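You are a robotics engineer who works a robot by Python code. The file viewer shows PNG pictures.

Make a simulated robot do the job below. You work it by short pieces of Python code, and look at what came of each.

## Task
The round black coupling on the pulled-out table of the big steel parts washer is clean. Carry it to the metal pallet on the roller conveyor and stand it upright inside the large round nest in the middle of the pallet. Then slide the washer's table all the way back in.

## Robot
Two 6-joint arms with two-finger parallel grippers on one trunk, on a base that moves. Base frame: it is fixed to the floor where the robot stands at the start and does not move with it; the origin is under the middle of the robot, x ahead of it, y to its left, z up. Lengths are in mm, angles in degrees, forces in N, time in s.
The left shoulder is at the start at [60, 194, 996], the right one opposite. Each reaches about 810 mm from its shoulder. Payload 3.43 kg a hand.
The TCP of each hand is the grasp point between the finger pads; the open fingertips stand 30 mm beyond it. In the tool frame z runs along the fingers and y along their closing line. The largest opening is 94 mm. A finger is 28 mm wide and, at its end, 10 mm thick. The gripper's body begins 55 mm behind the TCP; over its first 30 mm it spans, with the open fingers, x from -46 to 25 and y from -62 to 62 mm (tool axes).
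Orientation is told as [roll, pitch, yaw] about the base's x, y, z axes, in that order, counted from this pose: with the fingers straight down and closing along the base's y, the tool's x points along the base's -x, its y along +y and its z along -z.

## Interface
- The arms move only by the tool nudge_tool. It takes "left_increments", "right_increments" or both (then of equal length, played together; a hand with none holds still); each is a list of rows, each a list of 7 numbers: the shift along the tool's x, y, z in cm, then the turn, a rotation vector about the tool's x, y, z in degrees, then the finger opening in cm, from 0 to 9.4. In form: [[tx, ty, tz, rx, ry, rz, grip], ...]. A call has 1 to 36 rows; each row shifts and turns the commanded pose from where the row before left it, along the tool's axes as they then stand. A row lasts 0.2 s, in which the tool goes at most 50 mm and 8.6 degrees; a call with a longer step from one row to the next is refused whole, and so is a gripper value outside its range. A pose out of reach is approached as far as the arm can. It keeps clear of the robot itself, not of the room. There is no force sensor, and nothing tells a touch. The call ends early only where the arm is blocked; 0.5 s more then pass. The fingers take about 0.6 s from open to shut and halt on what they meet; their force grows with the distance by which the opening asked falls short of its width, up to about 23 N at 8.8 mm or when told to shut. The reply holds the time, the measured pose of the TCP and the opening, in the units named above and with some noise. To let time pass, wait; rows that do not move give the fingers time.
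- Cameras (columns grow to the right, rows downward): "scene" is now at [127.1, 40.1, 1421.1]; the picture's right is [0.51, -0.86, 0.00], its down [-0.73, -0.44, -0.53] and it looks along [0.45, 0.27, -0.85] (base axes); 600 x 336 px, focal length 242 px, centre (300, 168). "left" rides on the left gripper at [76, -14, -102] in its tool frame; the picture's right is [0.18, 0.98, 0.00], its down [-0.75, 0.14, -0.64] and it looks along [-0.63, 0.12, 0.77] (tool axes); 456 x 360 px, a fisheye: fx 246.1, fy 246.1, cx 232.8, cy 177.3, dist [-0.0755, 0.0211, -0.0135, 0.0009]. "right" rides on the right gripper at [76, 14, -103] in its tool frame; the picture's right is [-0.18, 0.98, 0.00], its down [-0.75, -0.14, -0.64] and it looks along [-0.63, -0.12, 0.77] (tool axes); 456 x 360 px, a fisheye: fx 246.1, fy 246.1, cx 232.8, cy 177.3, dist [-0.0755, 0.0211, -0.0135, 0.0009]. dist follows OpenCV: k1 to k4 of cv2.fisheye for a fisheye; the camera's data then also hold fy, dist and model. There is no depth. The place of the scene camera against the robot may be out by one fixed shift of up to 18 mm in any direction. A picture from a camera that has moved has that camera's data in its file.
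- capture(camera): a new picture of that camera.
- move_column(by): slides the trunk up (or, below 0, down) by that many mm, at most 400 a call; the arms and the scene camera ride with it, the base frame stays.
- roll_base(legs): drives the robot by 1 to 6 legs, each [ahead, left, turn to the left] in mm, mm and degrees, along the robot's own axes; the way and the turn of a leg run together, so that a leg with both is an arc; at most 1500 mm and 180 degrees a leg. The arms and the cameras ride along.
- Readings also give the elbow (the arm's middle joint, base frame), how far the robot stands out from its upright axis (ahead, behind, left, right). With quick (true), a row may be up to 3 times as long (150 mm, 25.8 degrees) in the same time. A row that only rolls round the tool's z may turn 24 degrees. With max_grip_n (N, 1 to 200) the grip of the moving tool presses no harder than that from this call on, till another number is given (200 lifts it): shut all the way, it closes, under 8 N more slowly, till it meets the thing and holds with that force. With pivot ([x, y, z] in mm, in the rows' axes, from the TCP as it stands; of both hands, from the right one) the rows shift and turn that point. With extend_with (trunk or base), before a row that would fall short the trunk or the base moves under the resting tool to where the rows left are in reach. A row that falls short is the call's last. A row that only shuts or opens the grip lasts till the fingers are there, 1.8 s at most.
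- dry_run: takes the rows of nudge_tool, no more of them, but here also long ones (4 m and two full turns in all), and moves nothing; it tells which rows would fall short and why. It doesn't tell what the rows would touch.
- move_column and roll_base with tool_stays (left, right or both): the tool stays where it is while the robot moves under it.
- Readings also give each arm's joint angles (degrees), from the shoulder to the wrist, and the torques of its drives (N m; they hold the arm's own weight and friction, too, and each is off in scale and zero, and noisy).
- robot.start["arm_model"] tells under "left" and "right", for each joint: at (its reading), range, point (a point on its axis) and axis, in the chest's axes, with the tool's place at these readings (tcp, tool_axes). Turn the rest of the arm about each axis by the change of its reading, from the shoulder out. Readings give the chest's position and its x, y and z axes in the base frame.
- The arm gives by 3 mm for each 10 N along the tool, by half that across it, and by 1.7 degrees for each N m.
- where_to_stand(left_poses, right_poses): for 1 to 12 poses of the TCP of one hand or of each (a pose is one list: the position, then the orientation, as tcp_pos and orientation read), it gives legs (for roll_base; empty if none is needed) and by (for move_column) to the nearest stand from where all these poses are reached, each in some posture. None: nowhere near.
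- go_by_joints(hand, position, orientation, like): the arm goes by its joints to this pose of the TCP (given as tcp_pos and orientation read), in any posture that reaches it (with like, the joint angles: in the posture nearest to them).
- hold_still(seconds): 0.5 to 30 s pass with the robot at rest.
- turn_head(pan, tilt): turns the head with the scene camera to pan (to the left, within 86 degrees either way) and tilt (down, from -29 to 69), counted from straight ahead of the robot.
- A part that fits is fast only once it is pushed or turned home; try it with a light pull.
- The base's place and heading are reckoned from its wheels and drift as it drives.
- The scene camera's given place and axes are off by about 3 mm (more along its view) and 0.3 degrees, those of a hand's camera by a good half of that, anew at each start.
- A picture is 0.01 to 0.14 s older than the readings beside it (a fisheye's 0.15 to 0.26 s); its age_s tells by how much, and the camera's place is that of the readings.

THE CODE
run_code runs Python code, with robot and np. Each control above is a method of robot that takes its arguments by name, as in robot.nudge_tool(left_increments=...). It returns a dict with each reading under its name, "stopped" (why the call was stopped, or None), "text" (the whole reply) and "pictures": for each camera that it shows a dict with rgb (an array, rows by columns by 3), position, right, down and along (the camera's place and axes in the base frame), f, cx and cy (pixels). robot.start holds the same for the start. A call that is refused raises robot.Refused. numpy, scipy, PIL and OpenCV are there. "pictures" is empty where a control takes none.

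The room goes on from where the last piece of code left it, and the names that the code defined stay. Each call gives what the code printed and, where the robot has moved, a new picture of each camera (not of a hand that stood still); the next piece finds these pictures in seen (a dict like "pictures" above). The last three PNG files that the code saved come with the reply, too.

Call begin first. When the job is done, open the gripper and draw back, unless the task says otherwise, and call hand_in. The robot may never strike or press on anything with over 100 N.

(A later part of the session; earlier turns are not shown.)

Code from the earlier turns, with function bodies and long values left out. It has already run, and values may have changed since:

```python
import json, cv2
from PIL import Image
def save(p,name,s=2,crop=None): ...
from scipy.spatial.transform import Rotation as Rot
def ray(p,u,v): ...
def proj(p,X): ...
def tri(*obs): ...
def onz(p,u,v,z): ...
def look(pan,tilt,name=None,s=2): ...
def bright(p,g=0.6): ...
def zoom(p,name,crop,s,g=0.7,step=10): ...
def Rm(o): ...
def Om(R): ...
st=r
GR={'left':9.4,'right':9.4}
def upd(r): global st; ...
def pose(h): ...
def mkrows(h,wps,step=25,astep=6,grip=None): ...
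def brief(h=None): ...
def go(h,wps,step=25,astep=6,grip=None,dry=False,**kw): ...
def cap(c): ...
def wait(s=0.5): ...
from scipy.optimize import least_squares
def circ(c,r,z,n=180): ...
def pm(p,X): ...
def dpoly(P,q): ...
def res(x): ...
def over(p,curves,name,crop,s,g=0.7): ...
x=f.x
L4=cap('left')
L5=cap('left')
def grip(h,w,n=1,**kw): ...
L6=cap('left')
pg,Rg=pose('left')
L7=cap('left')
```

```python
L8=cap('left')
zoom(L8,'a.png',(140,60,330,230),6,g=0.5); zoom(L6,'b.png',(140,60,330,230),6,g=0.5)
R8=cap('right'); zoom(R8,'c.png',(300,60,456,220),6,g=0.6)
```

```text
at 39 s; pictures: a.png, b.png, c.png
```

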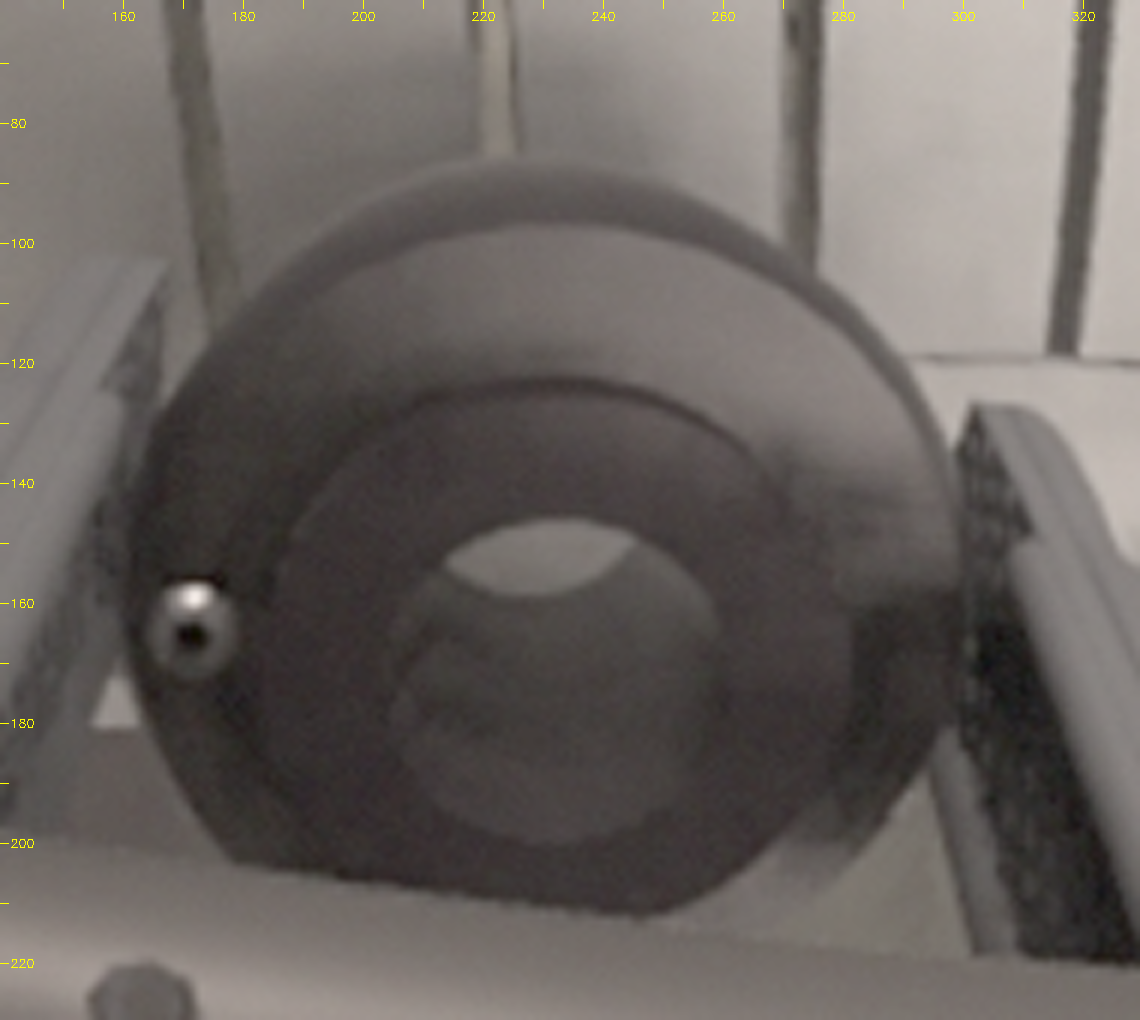

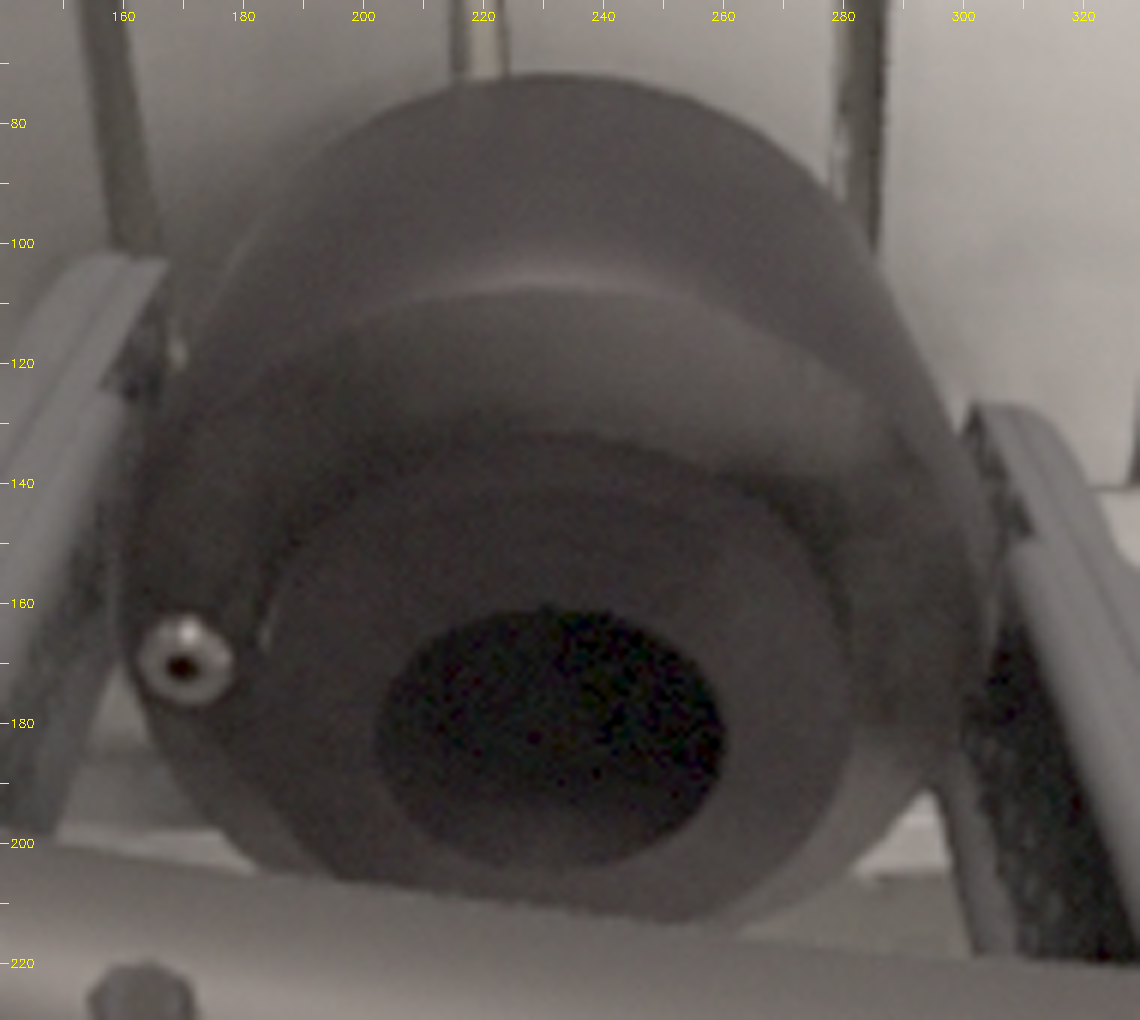

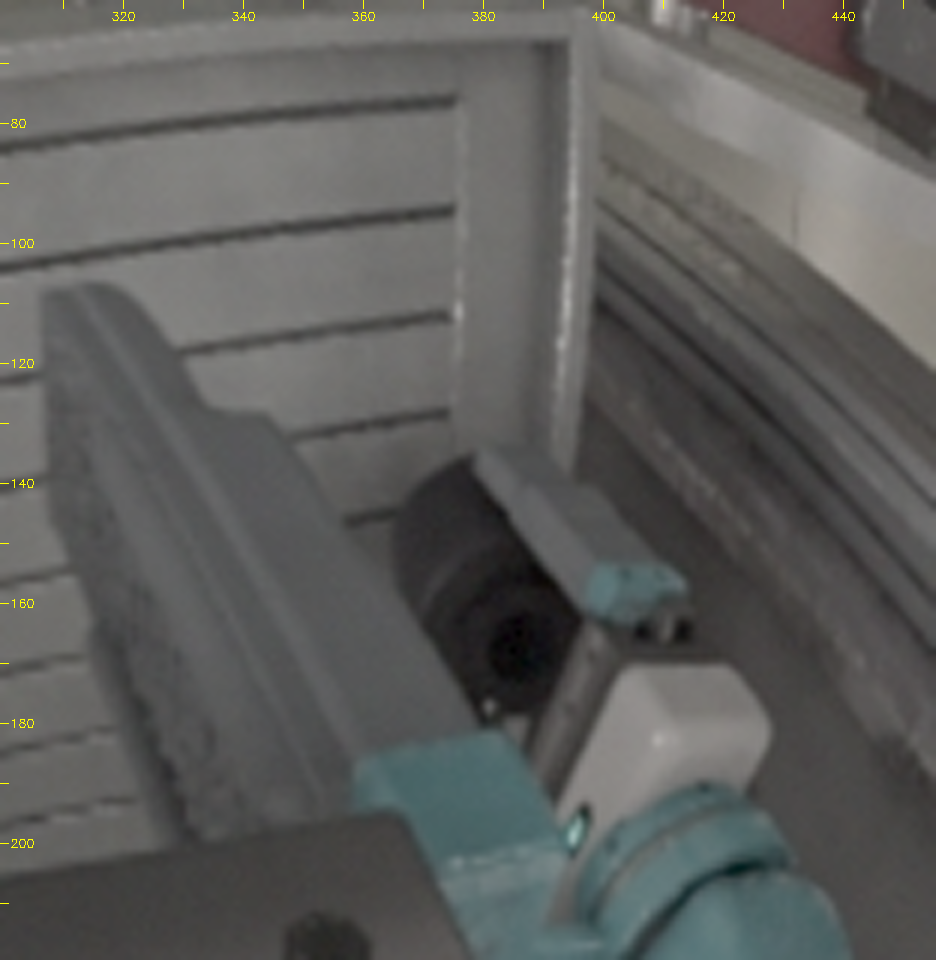

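```python
def toolcam(p,pos,R):
    q=dict(p); q['position']=R.T@(np.array(p['position'])-pos)
    for k in ('right','down','along'): q[k]=R.T@np.array(p[k])
    return q
T8=toolcam(L8,*pose('left')); T6=toolcam(L6,pg,Rg)
print(T8['position'],T6['position'])
def c3(c,ang,r,h,n=90):
    # tool frame; c = centre of hub top; axis points along +z (down), tilted by ang about y (ang[0]) and x (ang[1])
    R=Rot.from_euler('yx',ang,degrees=True).as_matrix()
    return (R@circ([0,0],r,h,n).T).T+np.array(c)
obs6={'hole':[(202,180),(231,161),(260.5,181),(231,204.5),(210,167),(253,167),(210,197)],'hub':[(184,180),(232,141),(281.5,178),(270,203),(196,153)],'top':[(232,107.5),(195,115),(270,118),(300,175),(170,192),(285,203)],'bot':[(232,71.5),(205,77),(260,77)]}
obs8={'hole':[(204.5,172),(232,145.7),(259.5,172),(231,200),(213,153),(251,153),(212,193)],'hub':[(184,172),(232,124.5),(281.5,171),(270,199.5),(197,137)],'top':[(232,96.5),(195,106.5),(270,108),(299.5,165),(170,192),(285,197),(161,160)],'bot':[(230,86.5),(210,90),(250,89.5)],'holeb':[(214,154),(228,159),(245,150)]}
def resid(T,obs,c,ang,dm):
    rh,rb,hh,H,rt=dm; o=[]
    for k,Q in obs.items():
        r,h={'hole':(rh,0),'hub':(rb,0),'top':(rt,hh),'bot':(40,H),'holeb':(rh,H)}[k]
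        P=pm(T,c3(c,ang,r,h)); o+=[dpoly(P,np.array(q,float)) for q in Q]
    return o
def rr(x): return resid(T6,obs6,x[:3],[0,0],x[8:])+resid(T8,obs8,x[3:6],x[6:8],x[8:])
f=least_squares(rr,[0,0,-12,3,0,-8,-20,0,14,24,8,57,39]); print(f.x,np.abs(f.fun).max())
DM=f.x[8:]; fx=f.x
```

```text
[  75.3  -13.7 -104. ] [  77.2  -12.3 -102.8]
[ -1.4   1.8 -12.4   0.2   0.  -10.  -16.3  -0.1  14.3  24.5   8.   60.8  37. ] 1.929085679935066
at 39 s; pictures: none, as the robot has not moved
```

```python
p,_=pose('left')
r=go('left',[(p+[0,0,-10],None)],step=4); wait(1)
A=cap('left'); wait(6); B=cap('left'); brief('left')
zoom(A,'a.png',(140,60,330,230),4,g=0.5); zoom(B,'b.png',(140,60,330,230),4,g=0.5)
```

```text
left [612.9, 160.7, 682.4] [-0.1, 0.4, 80.3] w 79.6 q [0.8, 75.6, 0.0, 55.6, -25.5, 51.3, 96.1] tq [-9.86, -24.85, -0.26, -7.73, -0.05, -0.01, -0.11] el [377.2, 213.4, 1039.7]
t 39.9 base [3.5, 0.7, 0.4] chest [0.9, -0.8, 996.3] out [670.0, 304.0, 356.0, 355.0] stopped None
left [612.6, 160.6, 683.5] [-0.1, 0.4, 80.3] w 79.6 q [0.7, 75.6, 0.0, 55.6, -25.5, 51.4, 96.1] tq [-9.66, -24.6, -0.25, -7.5, -0.09, -0.08, -0.06] el [377.2, 213.4, 1039.7]
t 46.9 base [3.5, 0.7, 0.4] chest [0.9, -0.8, 996.3] out [670.0, 304.0, 356.0, 355.0] stopped None
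at 47 s; pictures: scene, left, a.png, b.png
```

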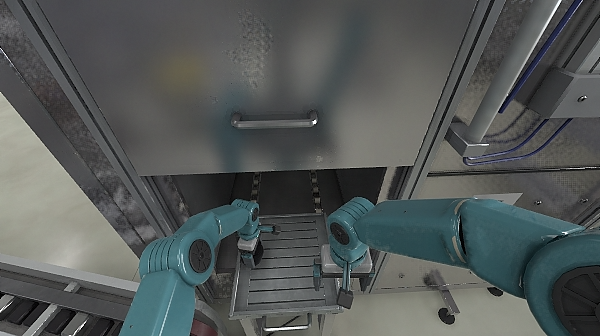

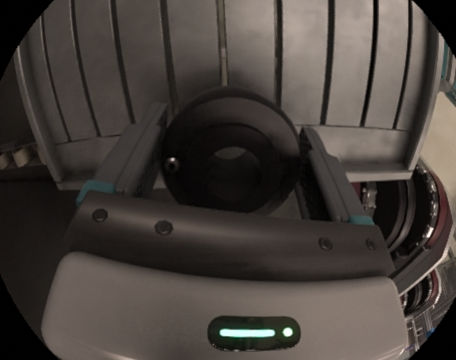

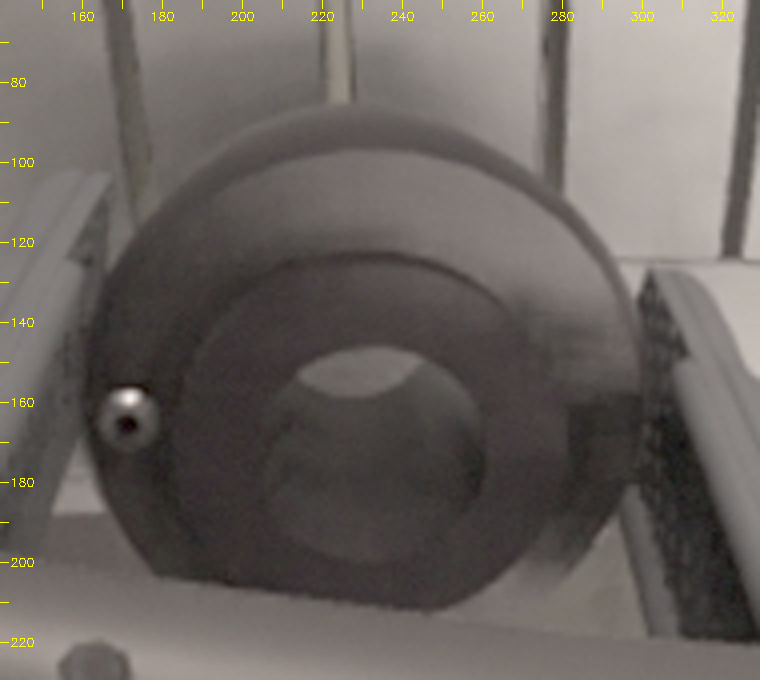

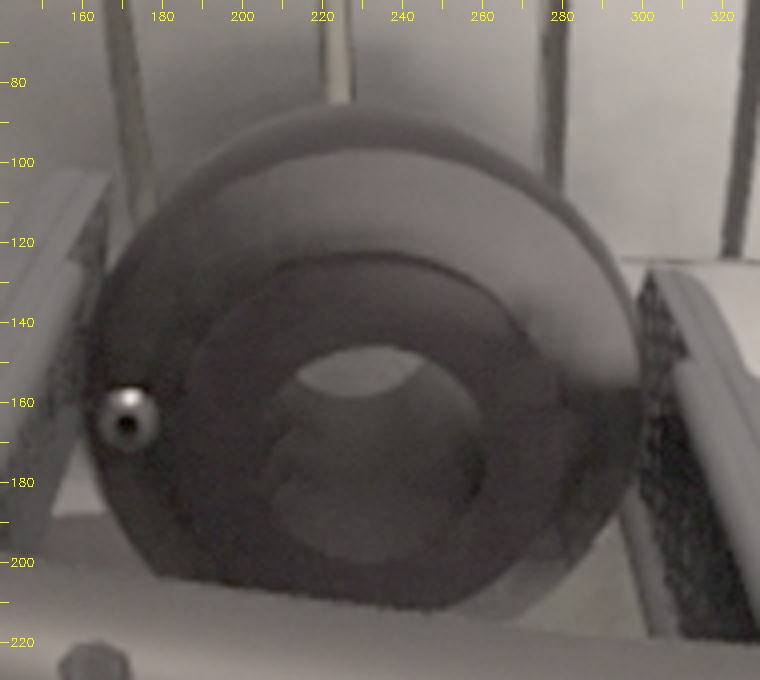

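```python
def tq(h='left'): 
    T=[]
    for i in range(3): wait(0.5); T.append(st[h+'_joint torques'])
    return np.round(np.mean(T,0),2).tolist()
ims=[]
for dz in (8,7,5,3):
    upd(robot.nudge_tool(left_increments=[[0,0,dz/40,0,0,0,0]]*4)); t=tq(); print(st['left_tcp_pos'],st['left_orientation'],st['left_gripper_width'],t)
    ims.append(bright(cap('left'),0.5)[60:230,140:330])
save(np.vstack([np.hstack(ims[:2]),np.hstack(ims[2:])]),'a.png',3)
```

```text
[614.5, 160.5, 677.2] [-0.1, 0.4, 80.3] 79.6 [-9.67, -24.63, -0.28, -7.38, -0.1, -0.09, -0.05]
[612.6, 160.5, 672.0] [-0.2, 0.4, 80.4] 79.6 [-9.12, -21.08, -0.27, -5.33, 0.15, 0.17, -0.07]
[611.8, 160.9, 665.9] [0.0, 0.5, 80.3] 79.6 [-9.47, -22.73, -0.24, -6.89, 0.02, -0.29, -0.04]
[612.5, 161.3, 663.7] [-0.2, 0.4, 80.4] 79.6 [-9.17, -21.85, -0.26, -5.9, 0.03, 0.07, -0.07]
at 57 s; pictures: scene, left, a.png
```

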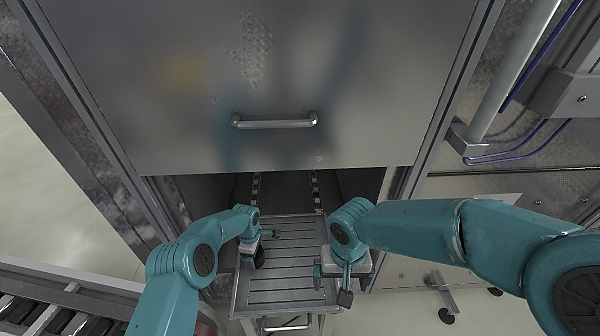

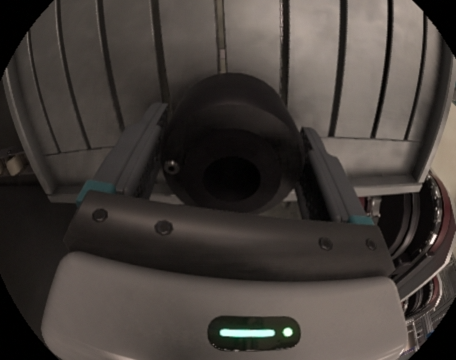

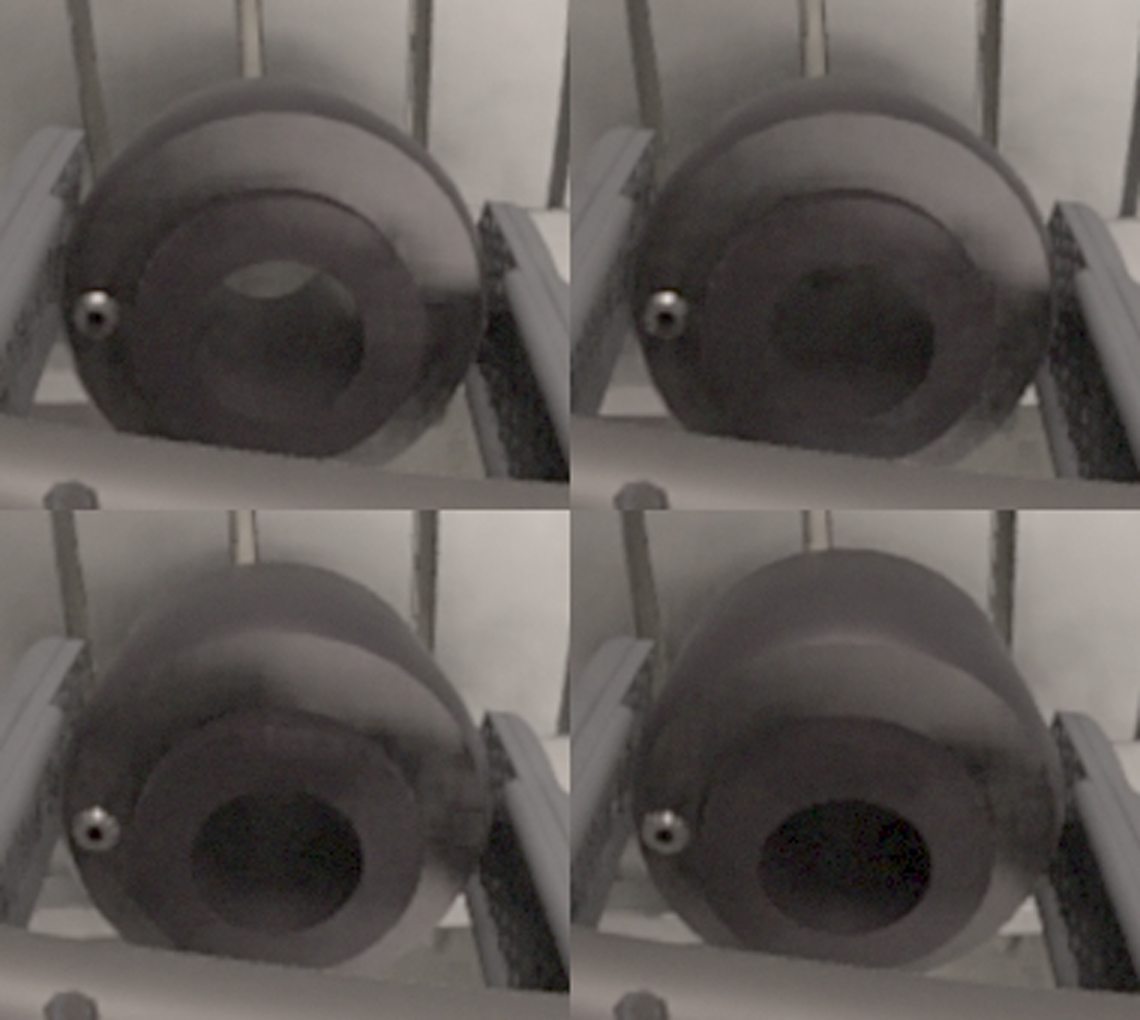

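```python
upd(robot.nudge_tool(left_increments=[[0,0,0.1,0,0,0,0]]*3)); print(tq(),st['left_tcp_pos'])
upd(robot.nudge_tool(left_increments=[[0,0,0,0,0,0,w] for w in (7.5,8.0,8.4,8.8,9.4,9.4)])); GR['left']=9.4; print(tq(),st['left_tcp_pos'])
A=cap('left'); TA=toolcam(A,*pose('left'))
over(TA,[c3([0,0,-12],[0,0],14.3,0),c3([0,0,-12],[0,0],24.5,0),c3([0,0,-12],[0,0],40,60.8)],'a.png',(100,40,370,260),4,g=0.5)
```

```text
[-8.81, -19.41, -0.29, -5.1, 0.22, -0.17, -0.07] [612.1, 161.3, 661.2]
[-6.51, -16.76, -0.26, -3.83, -0.02, -0.08, -0.06] [612.5, 160.3, 658.0]
at 64 s; pictures: scene, left, a.png
```

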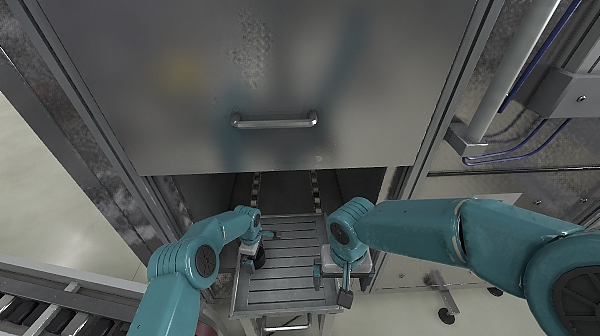

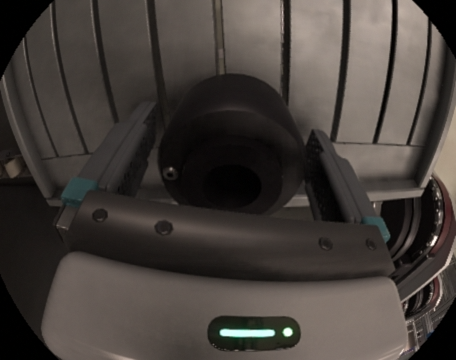

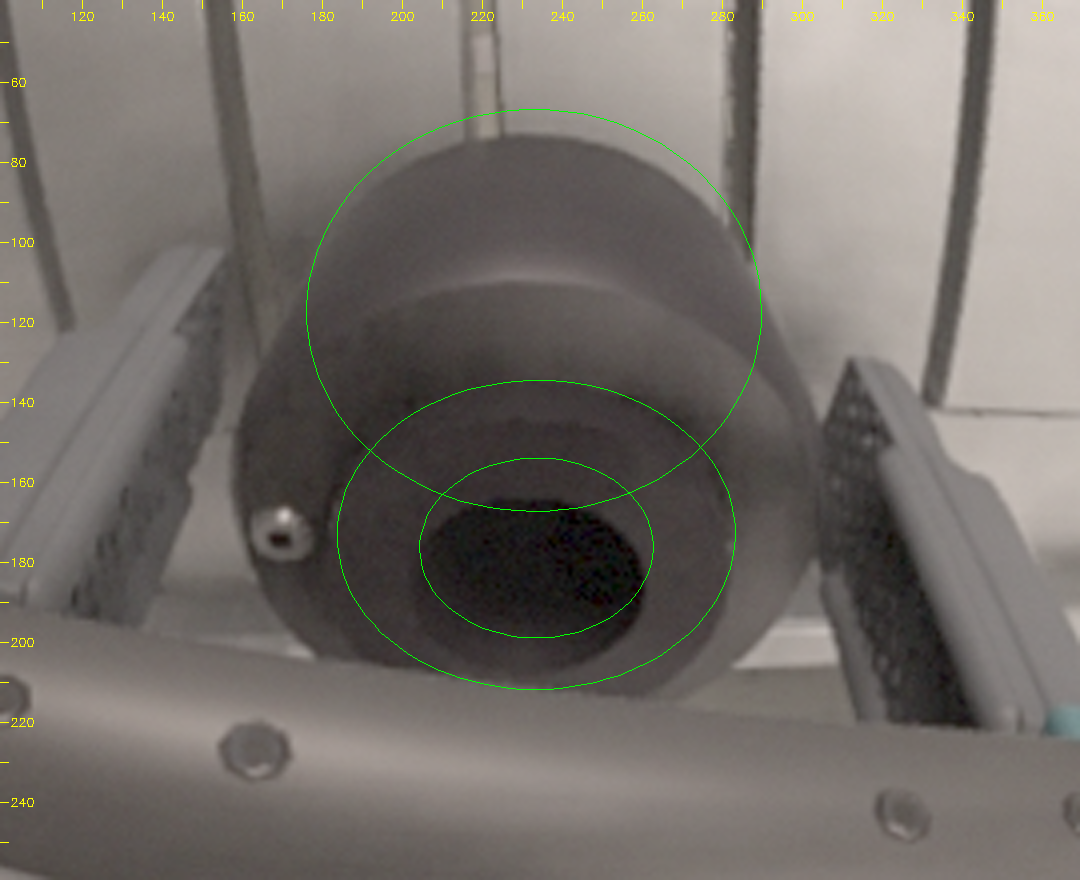

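```python
p,R=pose('left')
r=go('left',[(p+R@np.array([-3,0,7.]),[0,0,70])],step=3,astep=3); wait()
grip('left',8.4,3); grip('left',0,2); wait(); brief('left')
L6=cap('left'); pg,Rg=pose('left')
r=go('left',[(pg+[0,0,24],None)],step=3); wait(1); brief('left')
L7=cap('left')
zoom(L6,'a.png',(140,60,330,230),4,g=0.5);zoom(L7,'b.png',(140,60,330,230),4,g=0.5)
```

```text
left [611.9, 163.1, 651.1] [0.1, 0.1, 69.7] w 93.9 q [2.1, 80.7, 0.0, 51.0, -26.2, 50.8, 84.7] tq [-6.41, -16.49, -0.29, -4.18, 0.07, 0.01, -0.09] el [378.1, 212.9, 1010.0]
t 65.0 base [3.5, 0.7, 0.4] chest [0.6, 0.4, 997.3] out [676.0, 304.0, 356.0, 355.0] stopped None
left [611.8, 163.1, 651.1] [0.1, 0.1, 69.7] w 84.1 q [2.1, 80.7, 0.0, 51.0, -26.2, 50.8, 84.8] tq [-6.49, -16.8, -0.29, -3.9, -0.02, -0.07, -0.04] el [378.1, 212.9, 1010.0]
t 66.5 base [3.5, 0.7, 0.4] chest [0.5, 0.4, 997.3] out [671.0, 304.0, 356.0, 355.0] stopped None
left [612.0, 163.1, 651.1] [0.0, 0.1, 69.5] w 77.7 q [2.1, 80.6, 0.0, 51.1, -26.1, 50.6, 84.7] tq [-6.67, -16.36, -0.28, -4.56, 0.25, -0.31, -0.16] el [378.1, 212.9, 1010.0]
t 67.3 base [3.5, 0.7, 0.4] chest [0.4, 0.4, 997.4] out [668.0, 304.0, 356.0, 355.0] stopped None
left [611.9, 163.2, 651.0] [0.0, 0.2, 69.5] w 77.7 q [2.1, 80.6, 0.0, 51.1, -26.1, 50.6, 84.7] tq [-6.98, -16.89, -0.28, -4.01, 0.23, -0.81, -0.12] el [377.7, 213.2, 1011.0]
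t 67.8 base [3.5, 0.7, 0.4] chest [0.4, 0.4, 997.3] out [668.0, 304.0, 356.0, 355.0] stopped None
left [613.9, 164.7, 675.1] [0.1, 0.2, 69.7] w 77.6 q [1.2, 77.1, 0.0, 53.9, -25.8, 51.7, 85.1] tq [-9.5, -24.8, -0.25, -7.39, -0.1, -0.11, -0.02] el [379.8, 215.1, 1030.8]
t 70.7 base [3.5, 0.7, 0.4] chest [1.0, 0.5, 997.4] out [670.0, 304.0, 356.0, 355.0] stopped None
left [613.5, 164.9, 675.0] [0.1, 0.2, 69.7] w 77.6 q [1.2, 77.0, 0.0, 54.1, -25.8, 51.6, 85.2] tq [-9.68, -24.5, -0.32, -7.35, 0.0, -0.06, -0.07] el [378.6, 213.7, 1031.8]
t 71.7 base [3.5, 0.7, 0.4] chest [1.1, 0.6, 997.4] out [669.0, 304.0, 356.0, 355.0] stopped None
at 72 s; pictures: scene, left, a.png, b.png
```

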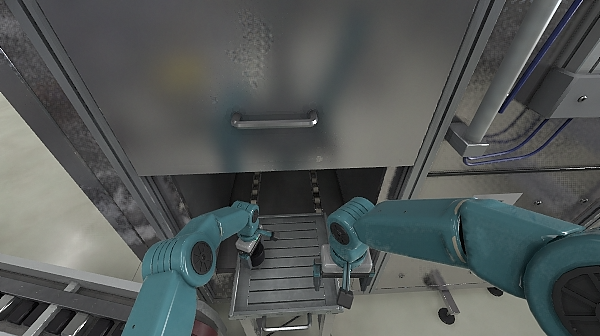

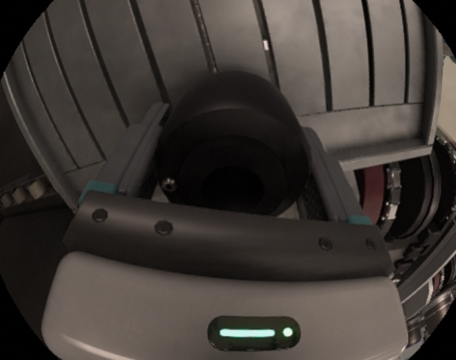

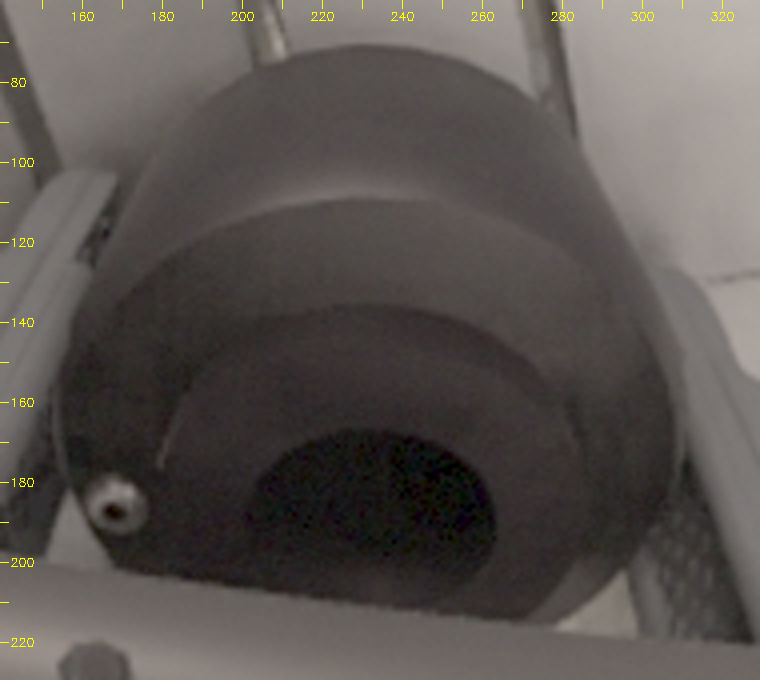

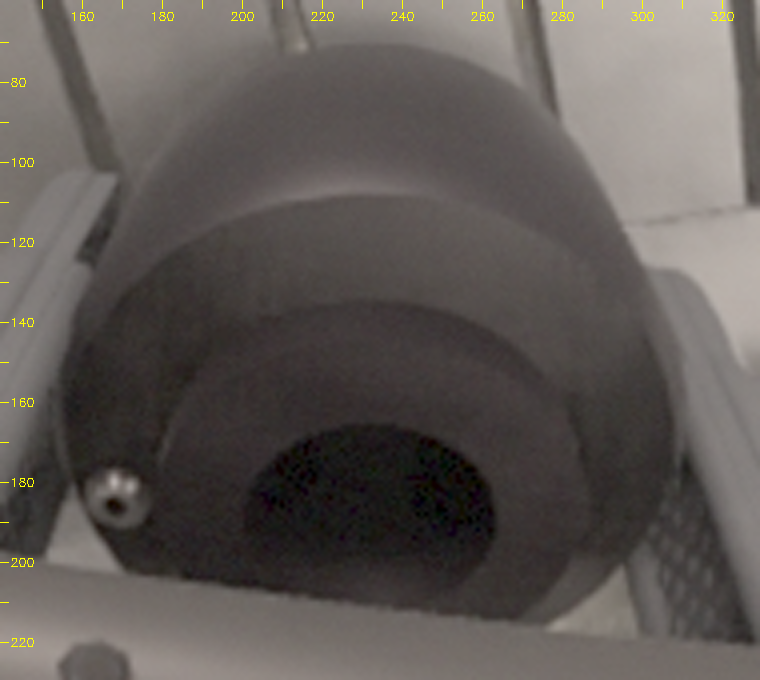

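```python
r=go('left',[([600,160,740],None),([440,150,790],[0,0,30]),([380,170,920],[0,0,0])],step=12,astep=4); wait(1)
L8=cap('left'); zoom(L8,'b.png',(140,60,330,230),4,g=0.5)
print(robot.start['text'][:0])
```

```text
left [381.2, 169.4, 918.6] [-0.3, 0.5, 0.3] w 77.6 q [-11.6, 15.0, 0.0, 123.4, -25.9, 49.2, 30.4] tq [-4.72, -11.93, -0.29, -7.44, -0.03, -0.09, -0.01] el [172.8, 274.3, 1286.9]
t 78.9 base [3.5, 0.7, 0.4] chest [1.1, 0.5, 997.4] out [464.0, 304.0, 356.0, 355.0] stopped None
at 80 s; pictures: scene, left, b.png
```

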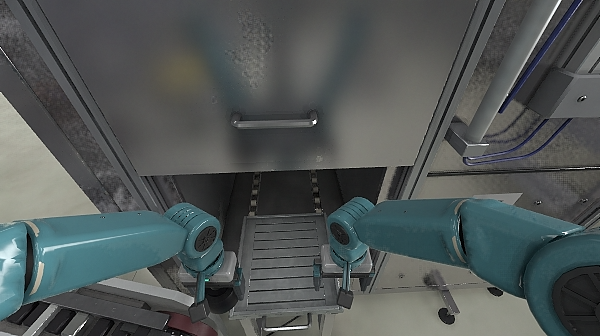

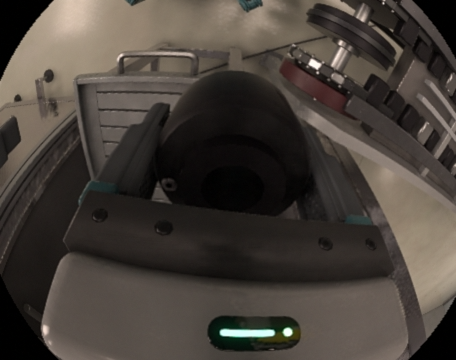

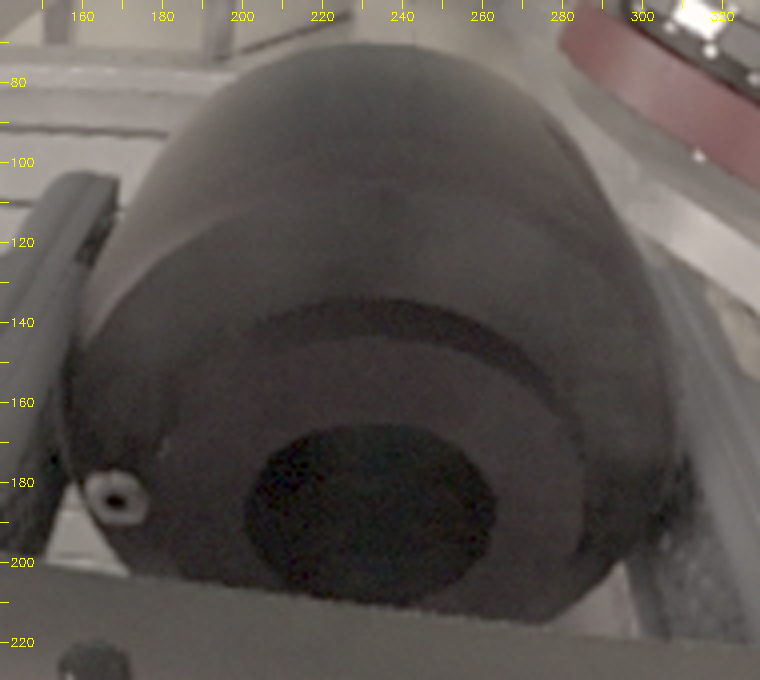

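```python
def grid(p,name,s=2,xs=range(-2500,1001,500),ys=range(-3000,1501,500),z=0):
    im=cv2.resize(p['rgb'],None,fx=s,fy=s,interpolation=cv2.INTER_CUBIC).copy()
    for X in xs:
        for Y in ys:
            P=np.array([X,Y,z],float)
            if (P-p['position'])@p['along']<100: continue
            u,v=(proj(p,P)+0.5)*s
            if 0<=u<im.shape[1] and 0<=v<im.shape[0]:
                cv2.circle(im,(int(u),int(v)),3,(255,0,0),-1); cv2.putText(im,f'{X},{Y}',(int(u)+4,int(v)),0,0.38,(255,255,0),1)
    Image.fromarray(im).save(name)
g1=look(-86,62); grid(g1,'a.png'); g2=look(86,69); grid(g2,'b.png')
```

```text
at 85 s; pictures: scene, a.png, b.png
```

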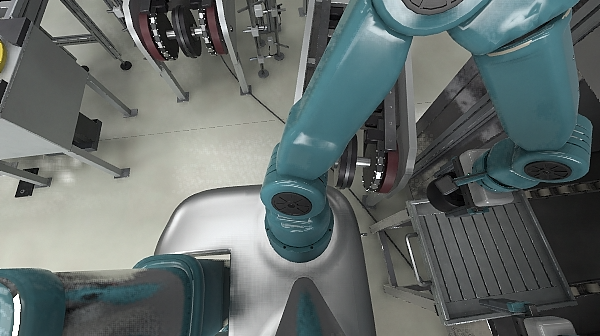

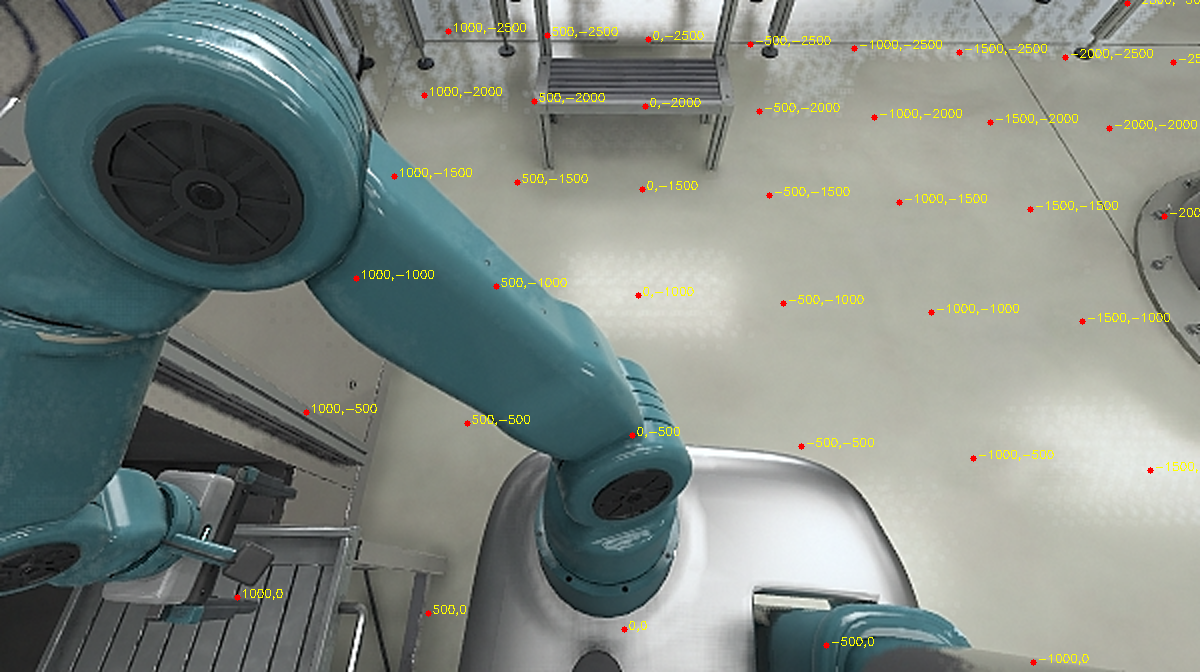

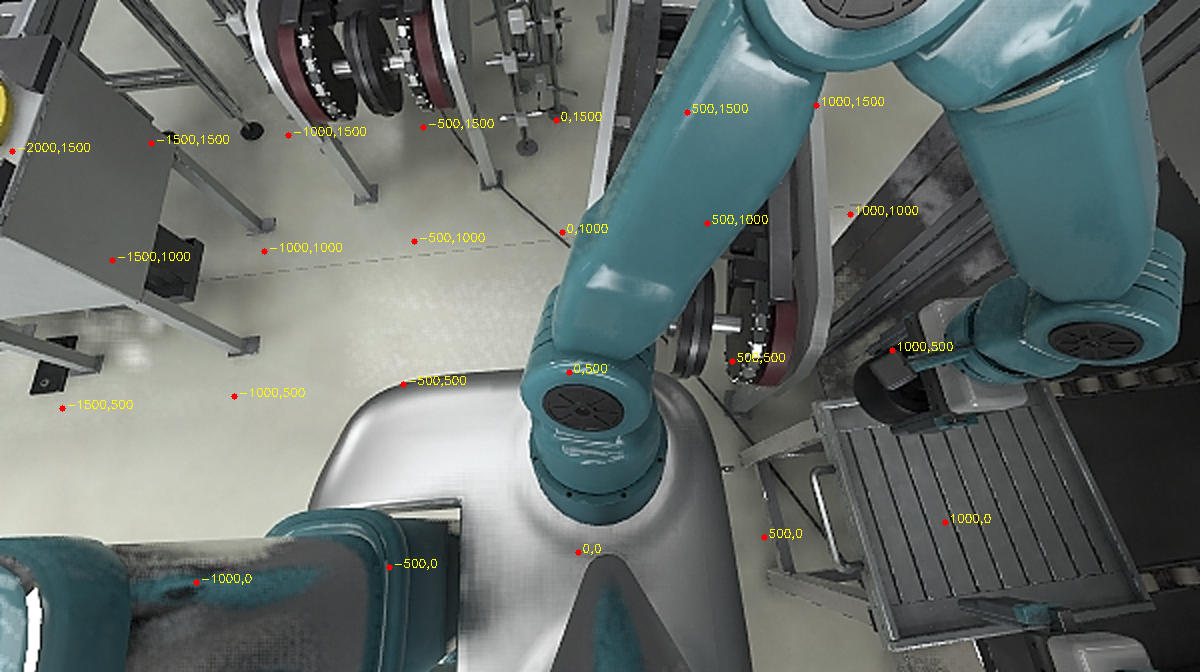

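```python
robot.turn_head(pan=0,tilt=35)
r=upd(robot.roll_base(legs=[[-150,-200,0]])); brief('left')
A=cap('left'); zoom(A,'b.png',(140,60,330,230),3,g=0.5)
if not r['stopped']:
    r=upd(robot.roll_base(legs=[[-450,-450,0],[0,0,-90]])); brief('left')
wait(); g3=cap('scene'); grid(g3,'a.png')
```

```text
left [233.3, -32.9, 919.0] [0.1, 0.3, -0.5] w 77.6 q [-11.9, 15.1, 0.0, 123.5, -26.5, 49.2, 30.6] tq [-5.01, -12.52, -0.22, -6.96, -0.01, -0.16, -0.06] el [26.5, 71.5, 1286.4]
t 90.7 base [-145.5, -200.6, -0.3] chest [-148.5, -200.8, 996.4] out [463.0, 312.0, 355.0, 356.0] stopped None
left [-435.3, -1013.8, 919.3] [0.2, 0.2, -91.2] w 77.6 q [-11.8, 15.1, 0.0, 123.5, -26.5, 49.2, 30.6] tq [-4.82, -12.18, -0.27, -7.16, 0.05, -0.03, -0.09] el [-325.7, -810.5, 1286.4]
t 106.6 base [-599.6, -628.7, -91.3] chest [-597.2, -630.7, 998.7] out [464.0, 313.0, 354.0, 356.0] stopped None
at 107 s; pictures: scene, right, left, b.png, a.png
```

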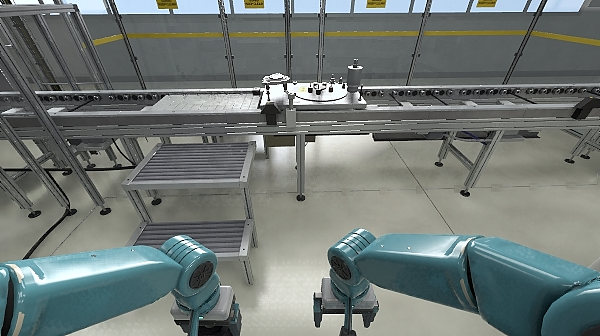

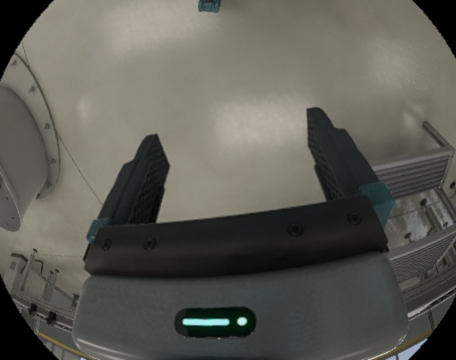

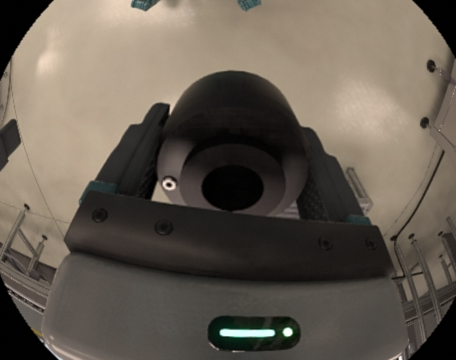

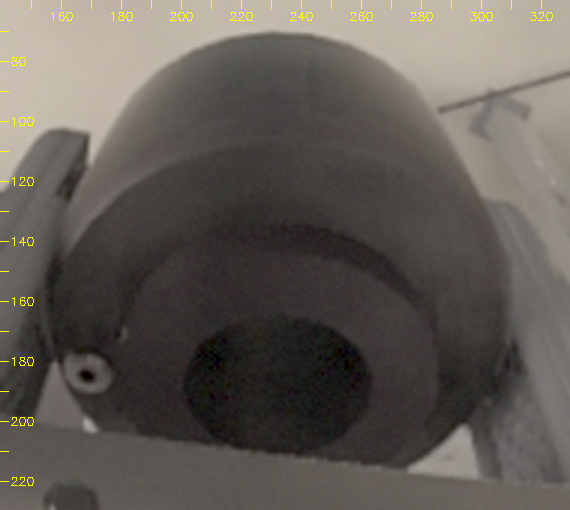

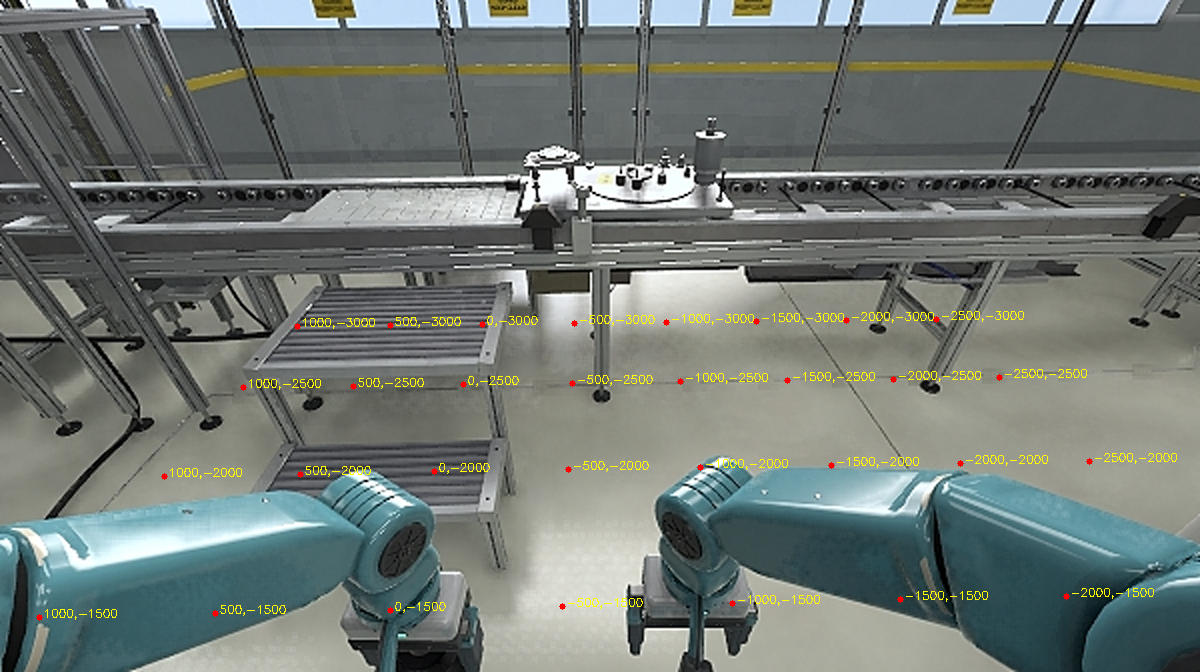

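```python
def drive(x,y,hd=None):
    X,Y,H=st['robot x, y, heading']; a=np.radians(H); d=np.array([x-X,y-Y])
    leg=[float(d[0]*np.cos(a)+d[1]*np.sin(a)),float(-d[0]*np.sin(a)+d[1]*np.cos(a)),0.]
    legs=[leg] if np.hypot(*d)>1 else []
    if hd is not None and abs(hd-H)>0.3: legs.append([0,0,float((hd-H+180)%360-180)])
    r=upd(robot.roll_base(legs=legs)); brief(); return r
upd(robot.move_column(by=150))
r=drive(-930,-1600)
wait(); g4=look(0,35); grid(g4,'a.png'); zoom(g4,'b.png',(190,70,370,190),6,g=1.3)
```

```text
left [-775.8, -1975.1, 1068.7] [0.2, 0.5, -92.0] w 77.6 q [-11.8, 15.1, 0.0, 123.5, -26.5, 49.2, 30.6] tq [-4.77, -12.1, -0.31, -7.23, 0.14, 0.15, -0.09] el [-665.7, -1769.1, 1437.8]
right [-1038.4, -1992.5, 1052.9] [0.0, 0.2, -91.8] w 94.0 q [-20.9, 26.4, 0.0, 115.8, -25.4, 48.1, 39.7] tq [-4.37, -7.11, -0.43, -4.49, -0.08, 0.21, -0.06] el [-1171.0, -1800.8, 1420.9]
t 122.2 base [-933.3, -1587.7, -91.7] chest [-932.1, -1589.6, 1147.9] out [466.0, 322.0, 354.0, 355.0] stopped None
at 124 s; pictures: scene, right, left, a.png, b.png
```

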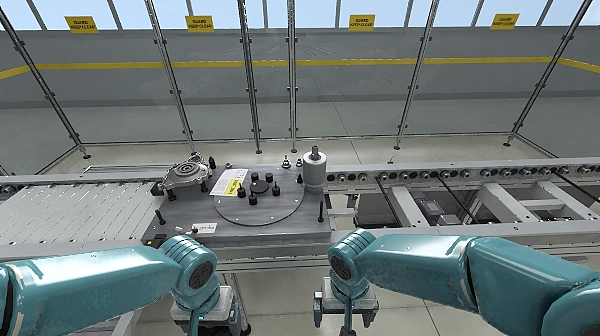

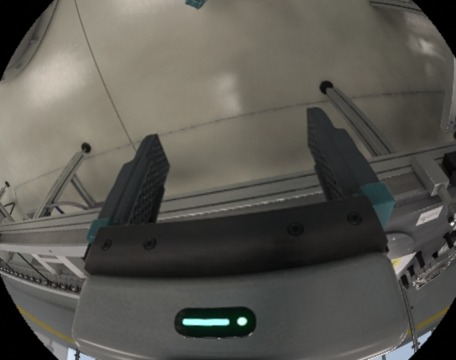

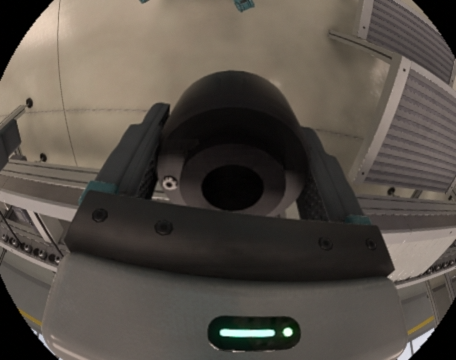

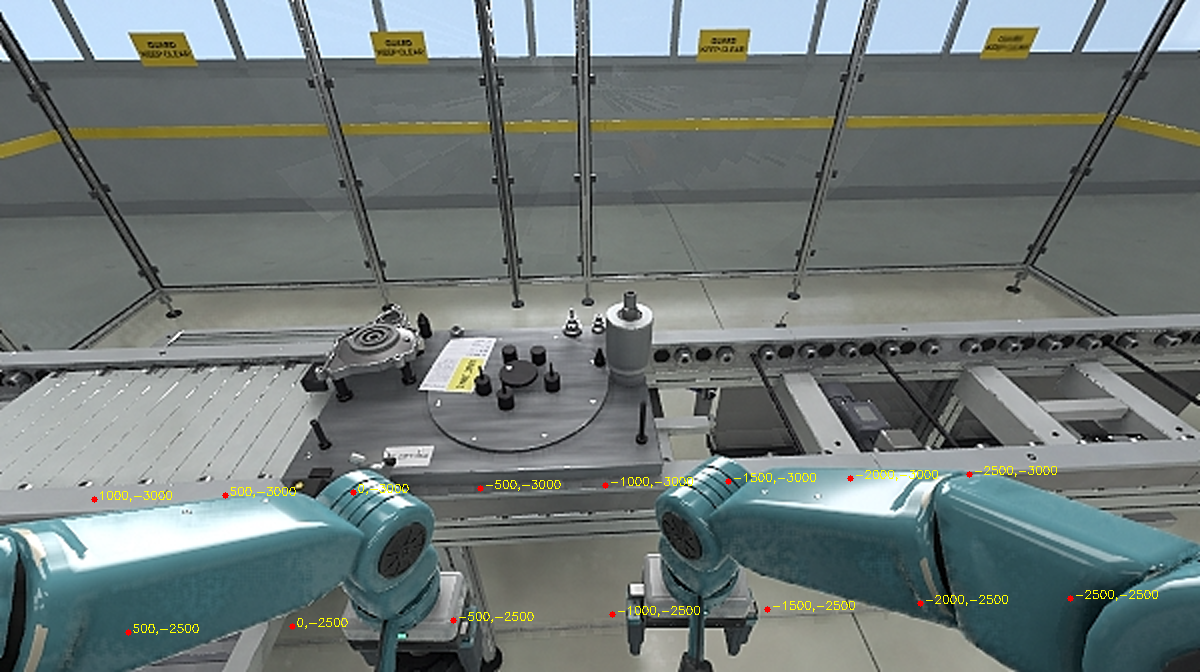

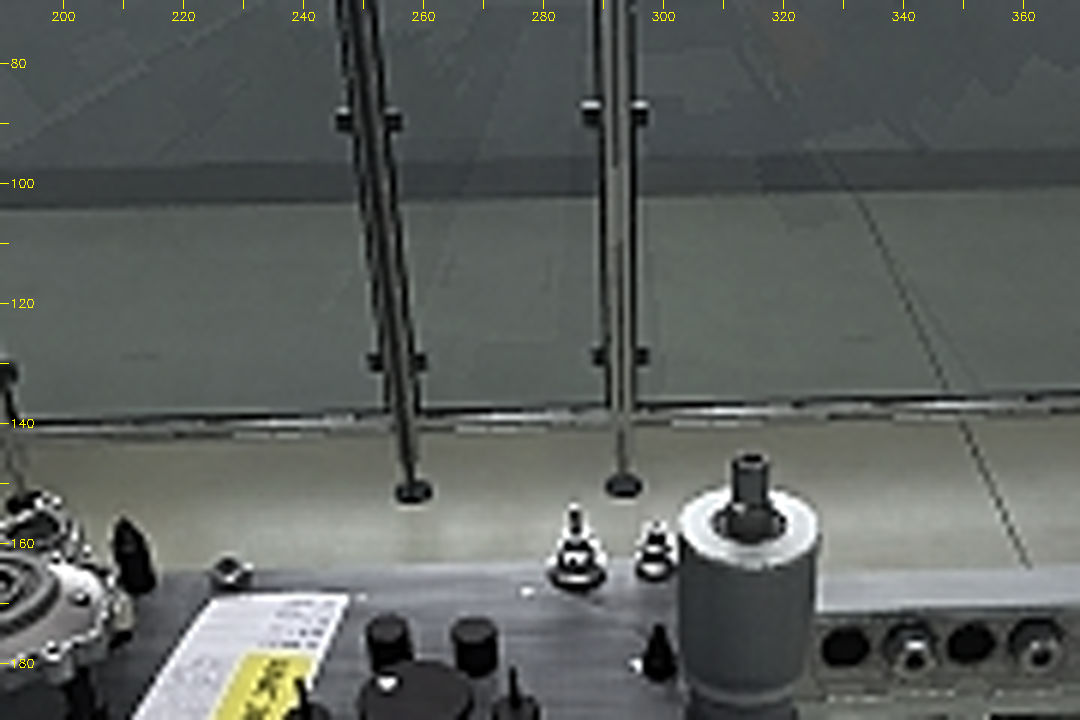

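```python
zoom(g4,'a.png',(140,135,340,255),6,g=0.8); zoom(g3,'b.png',(250,50,380,135),9,g=1.0)
```

```text
at 124 s; pictures: a.png, b.png
```

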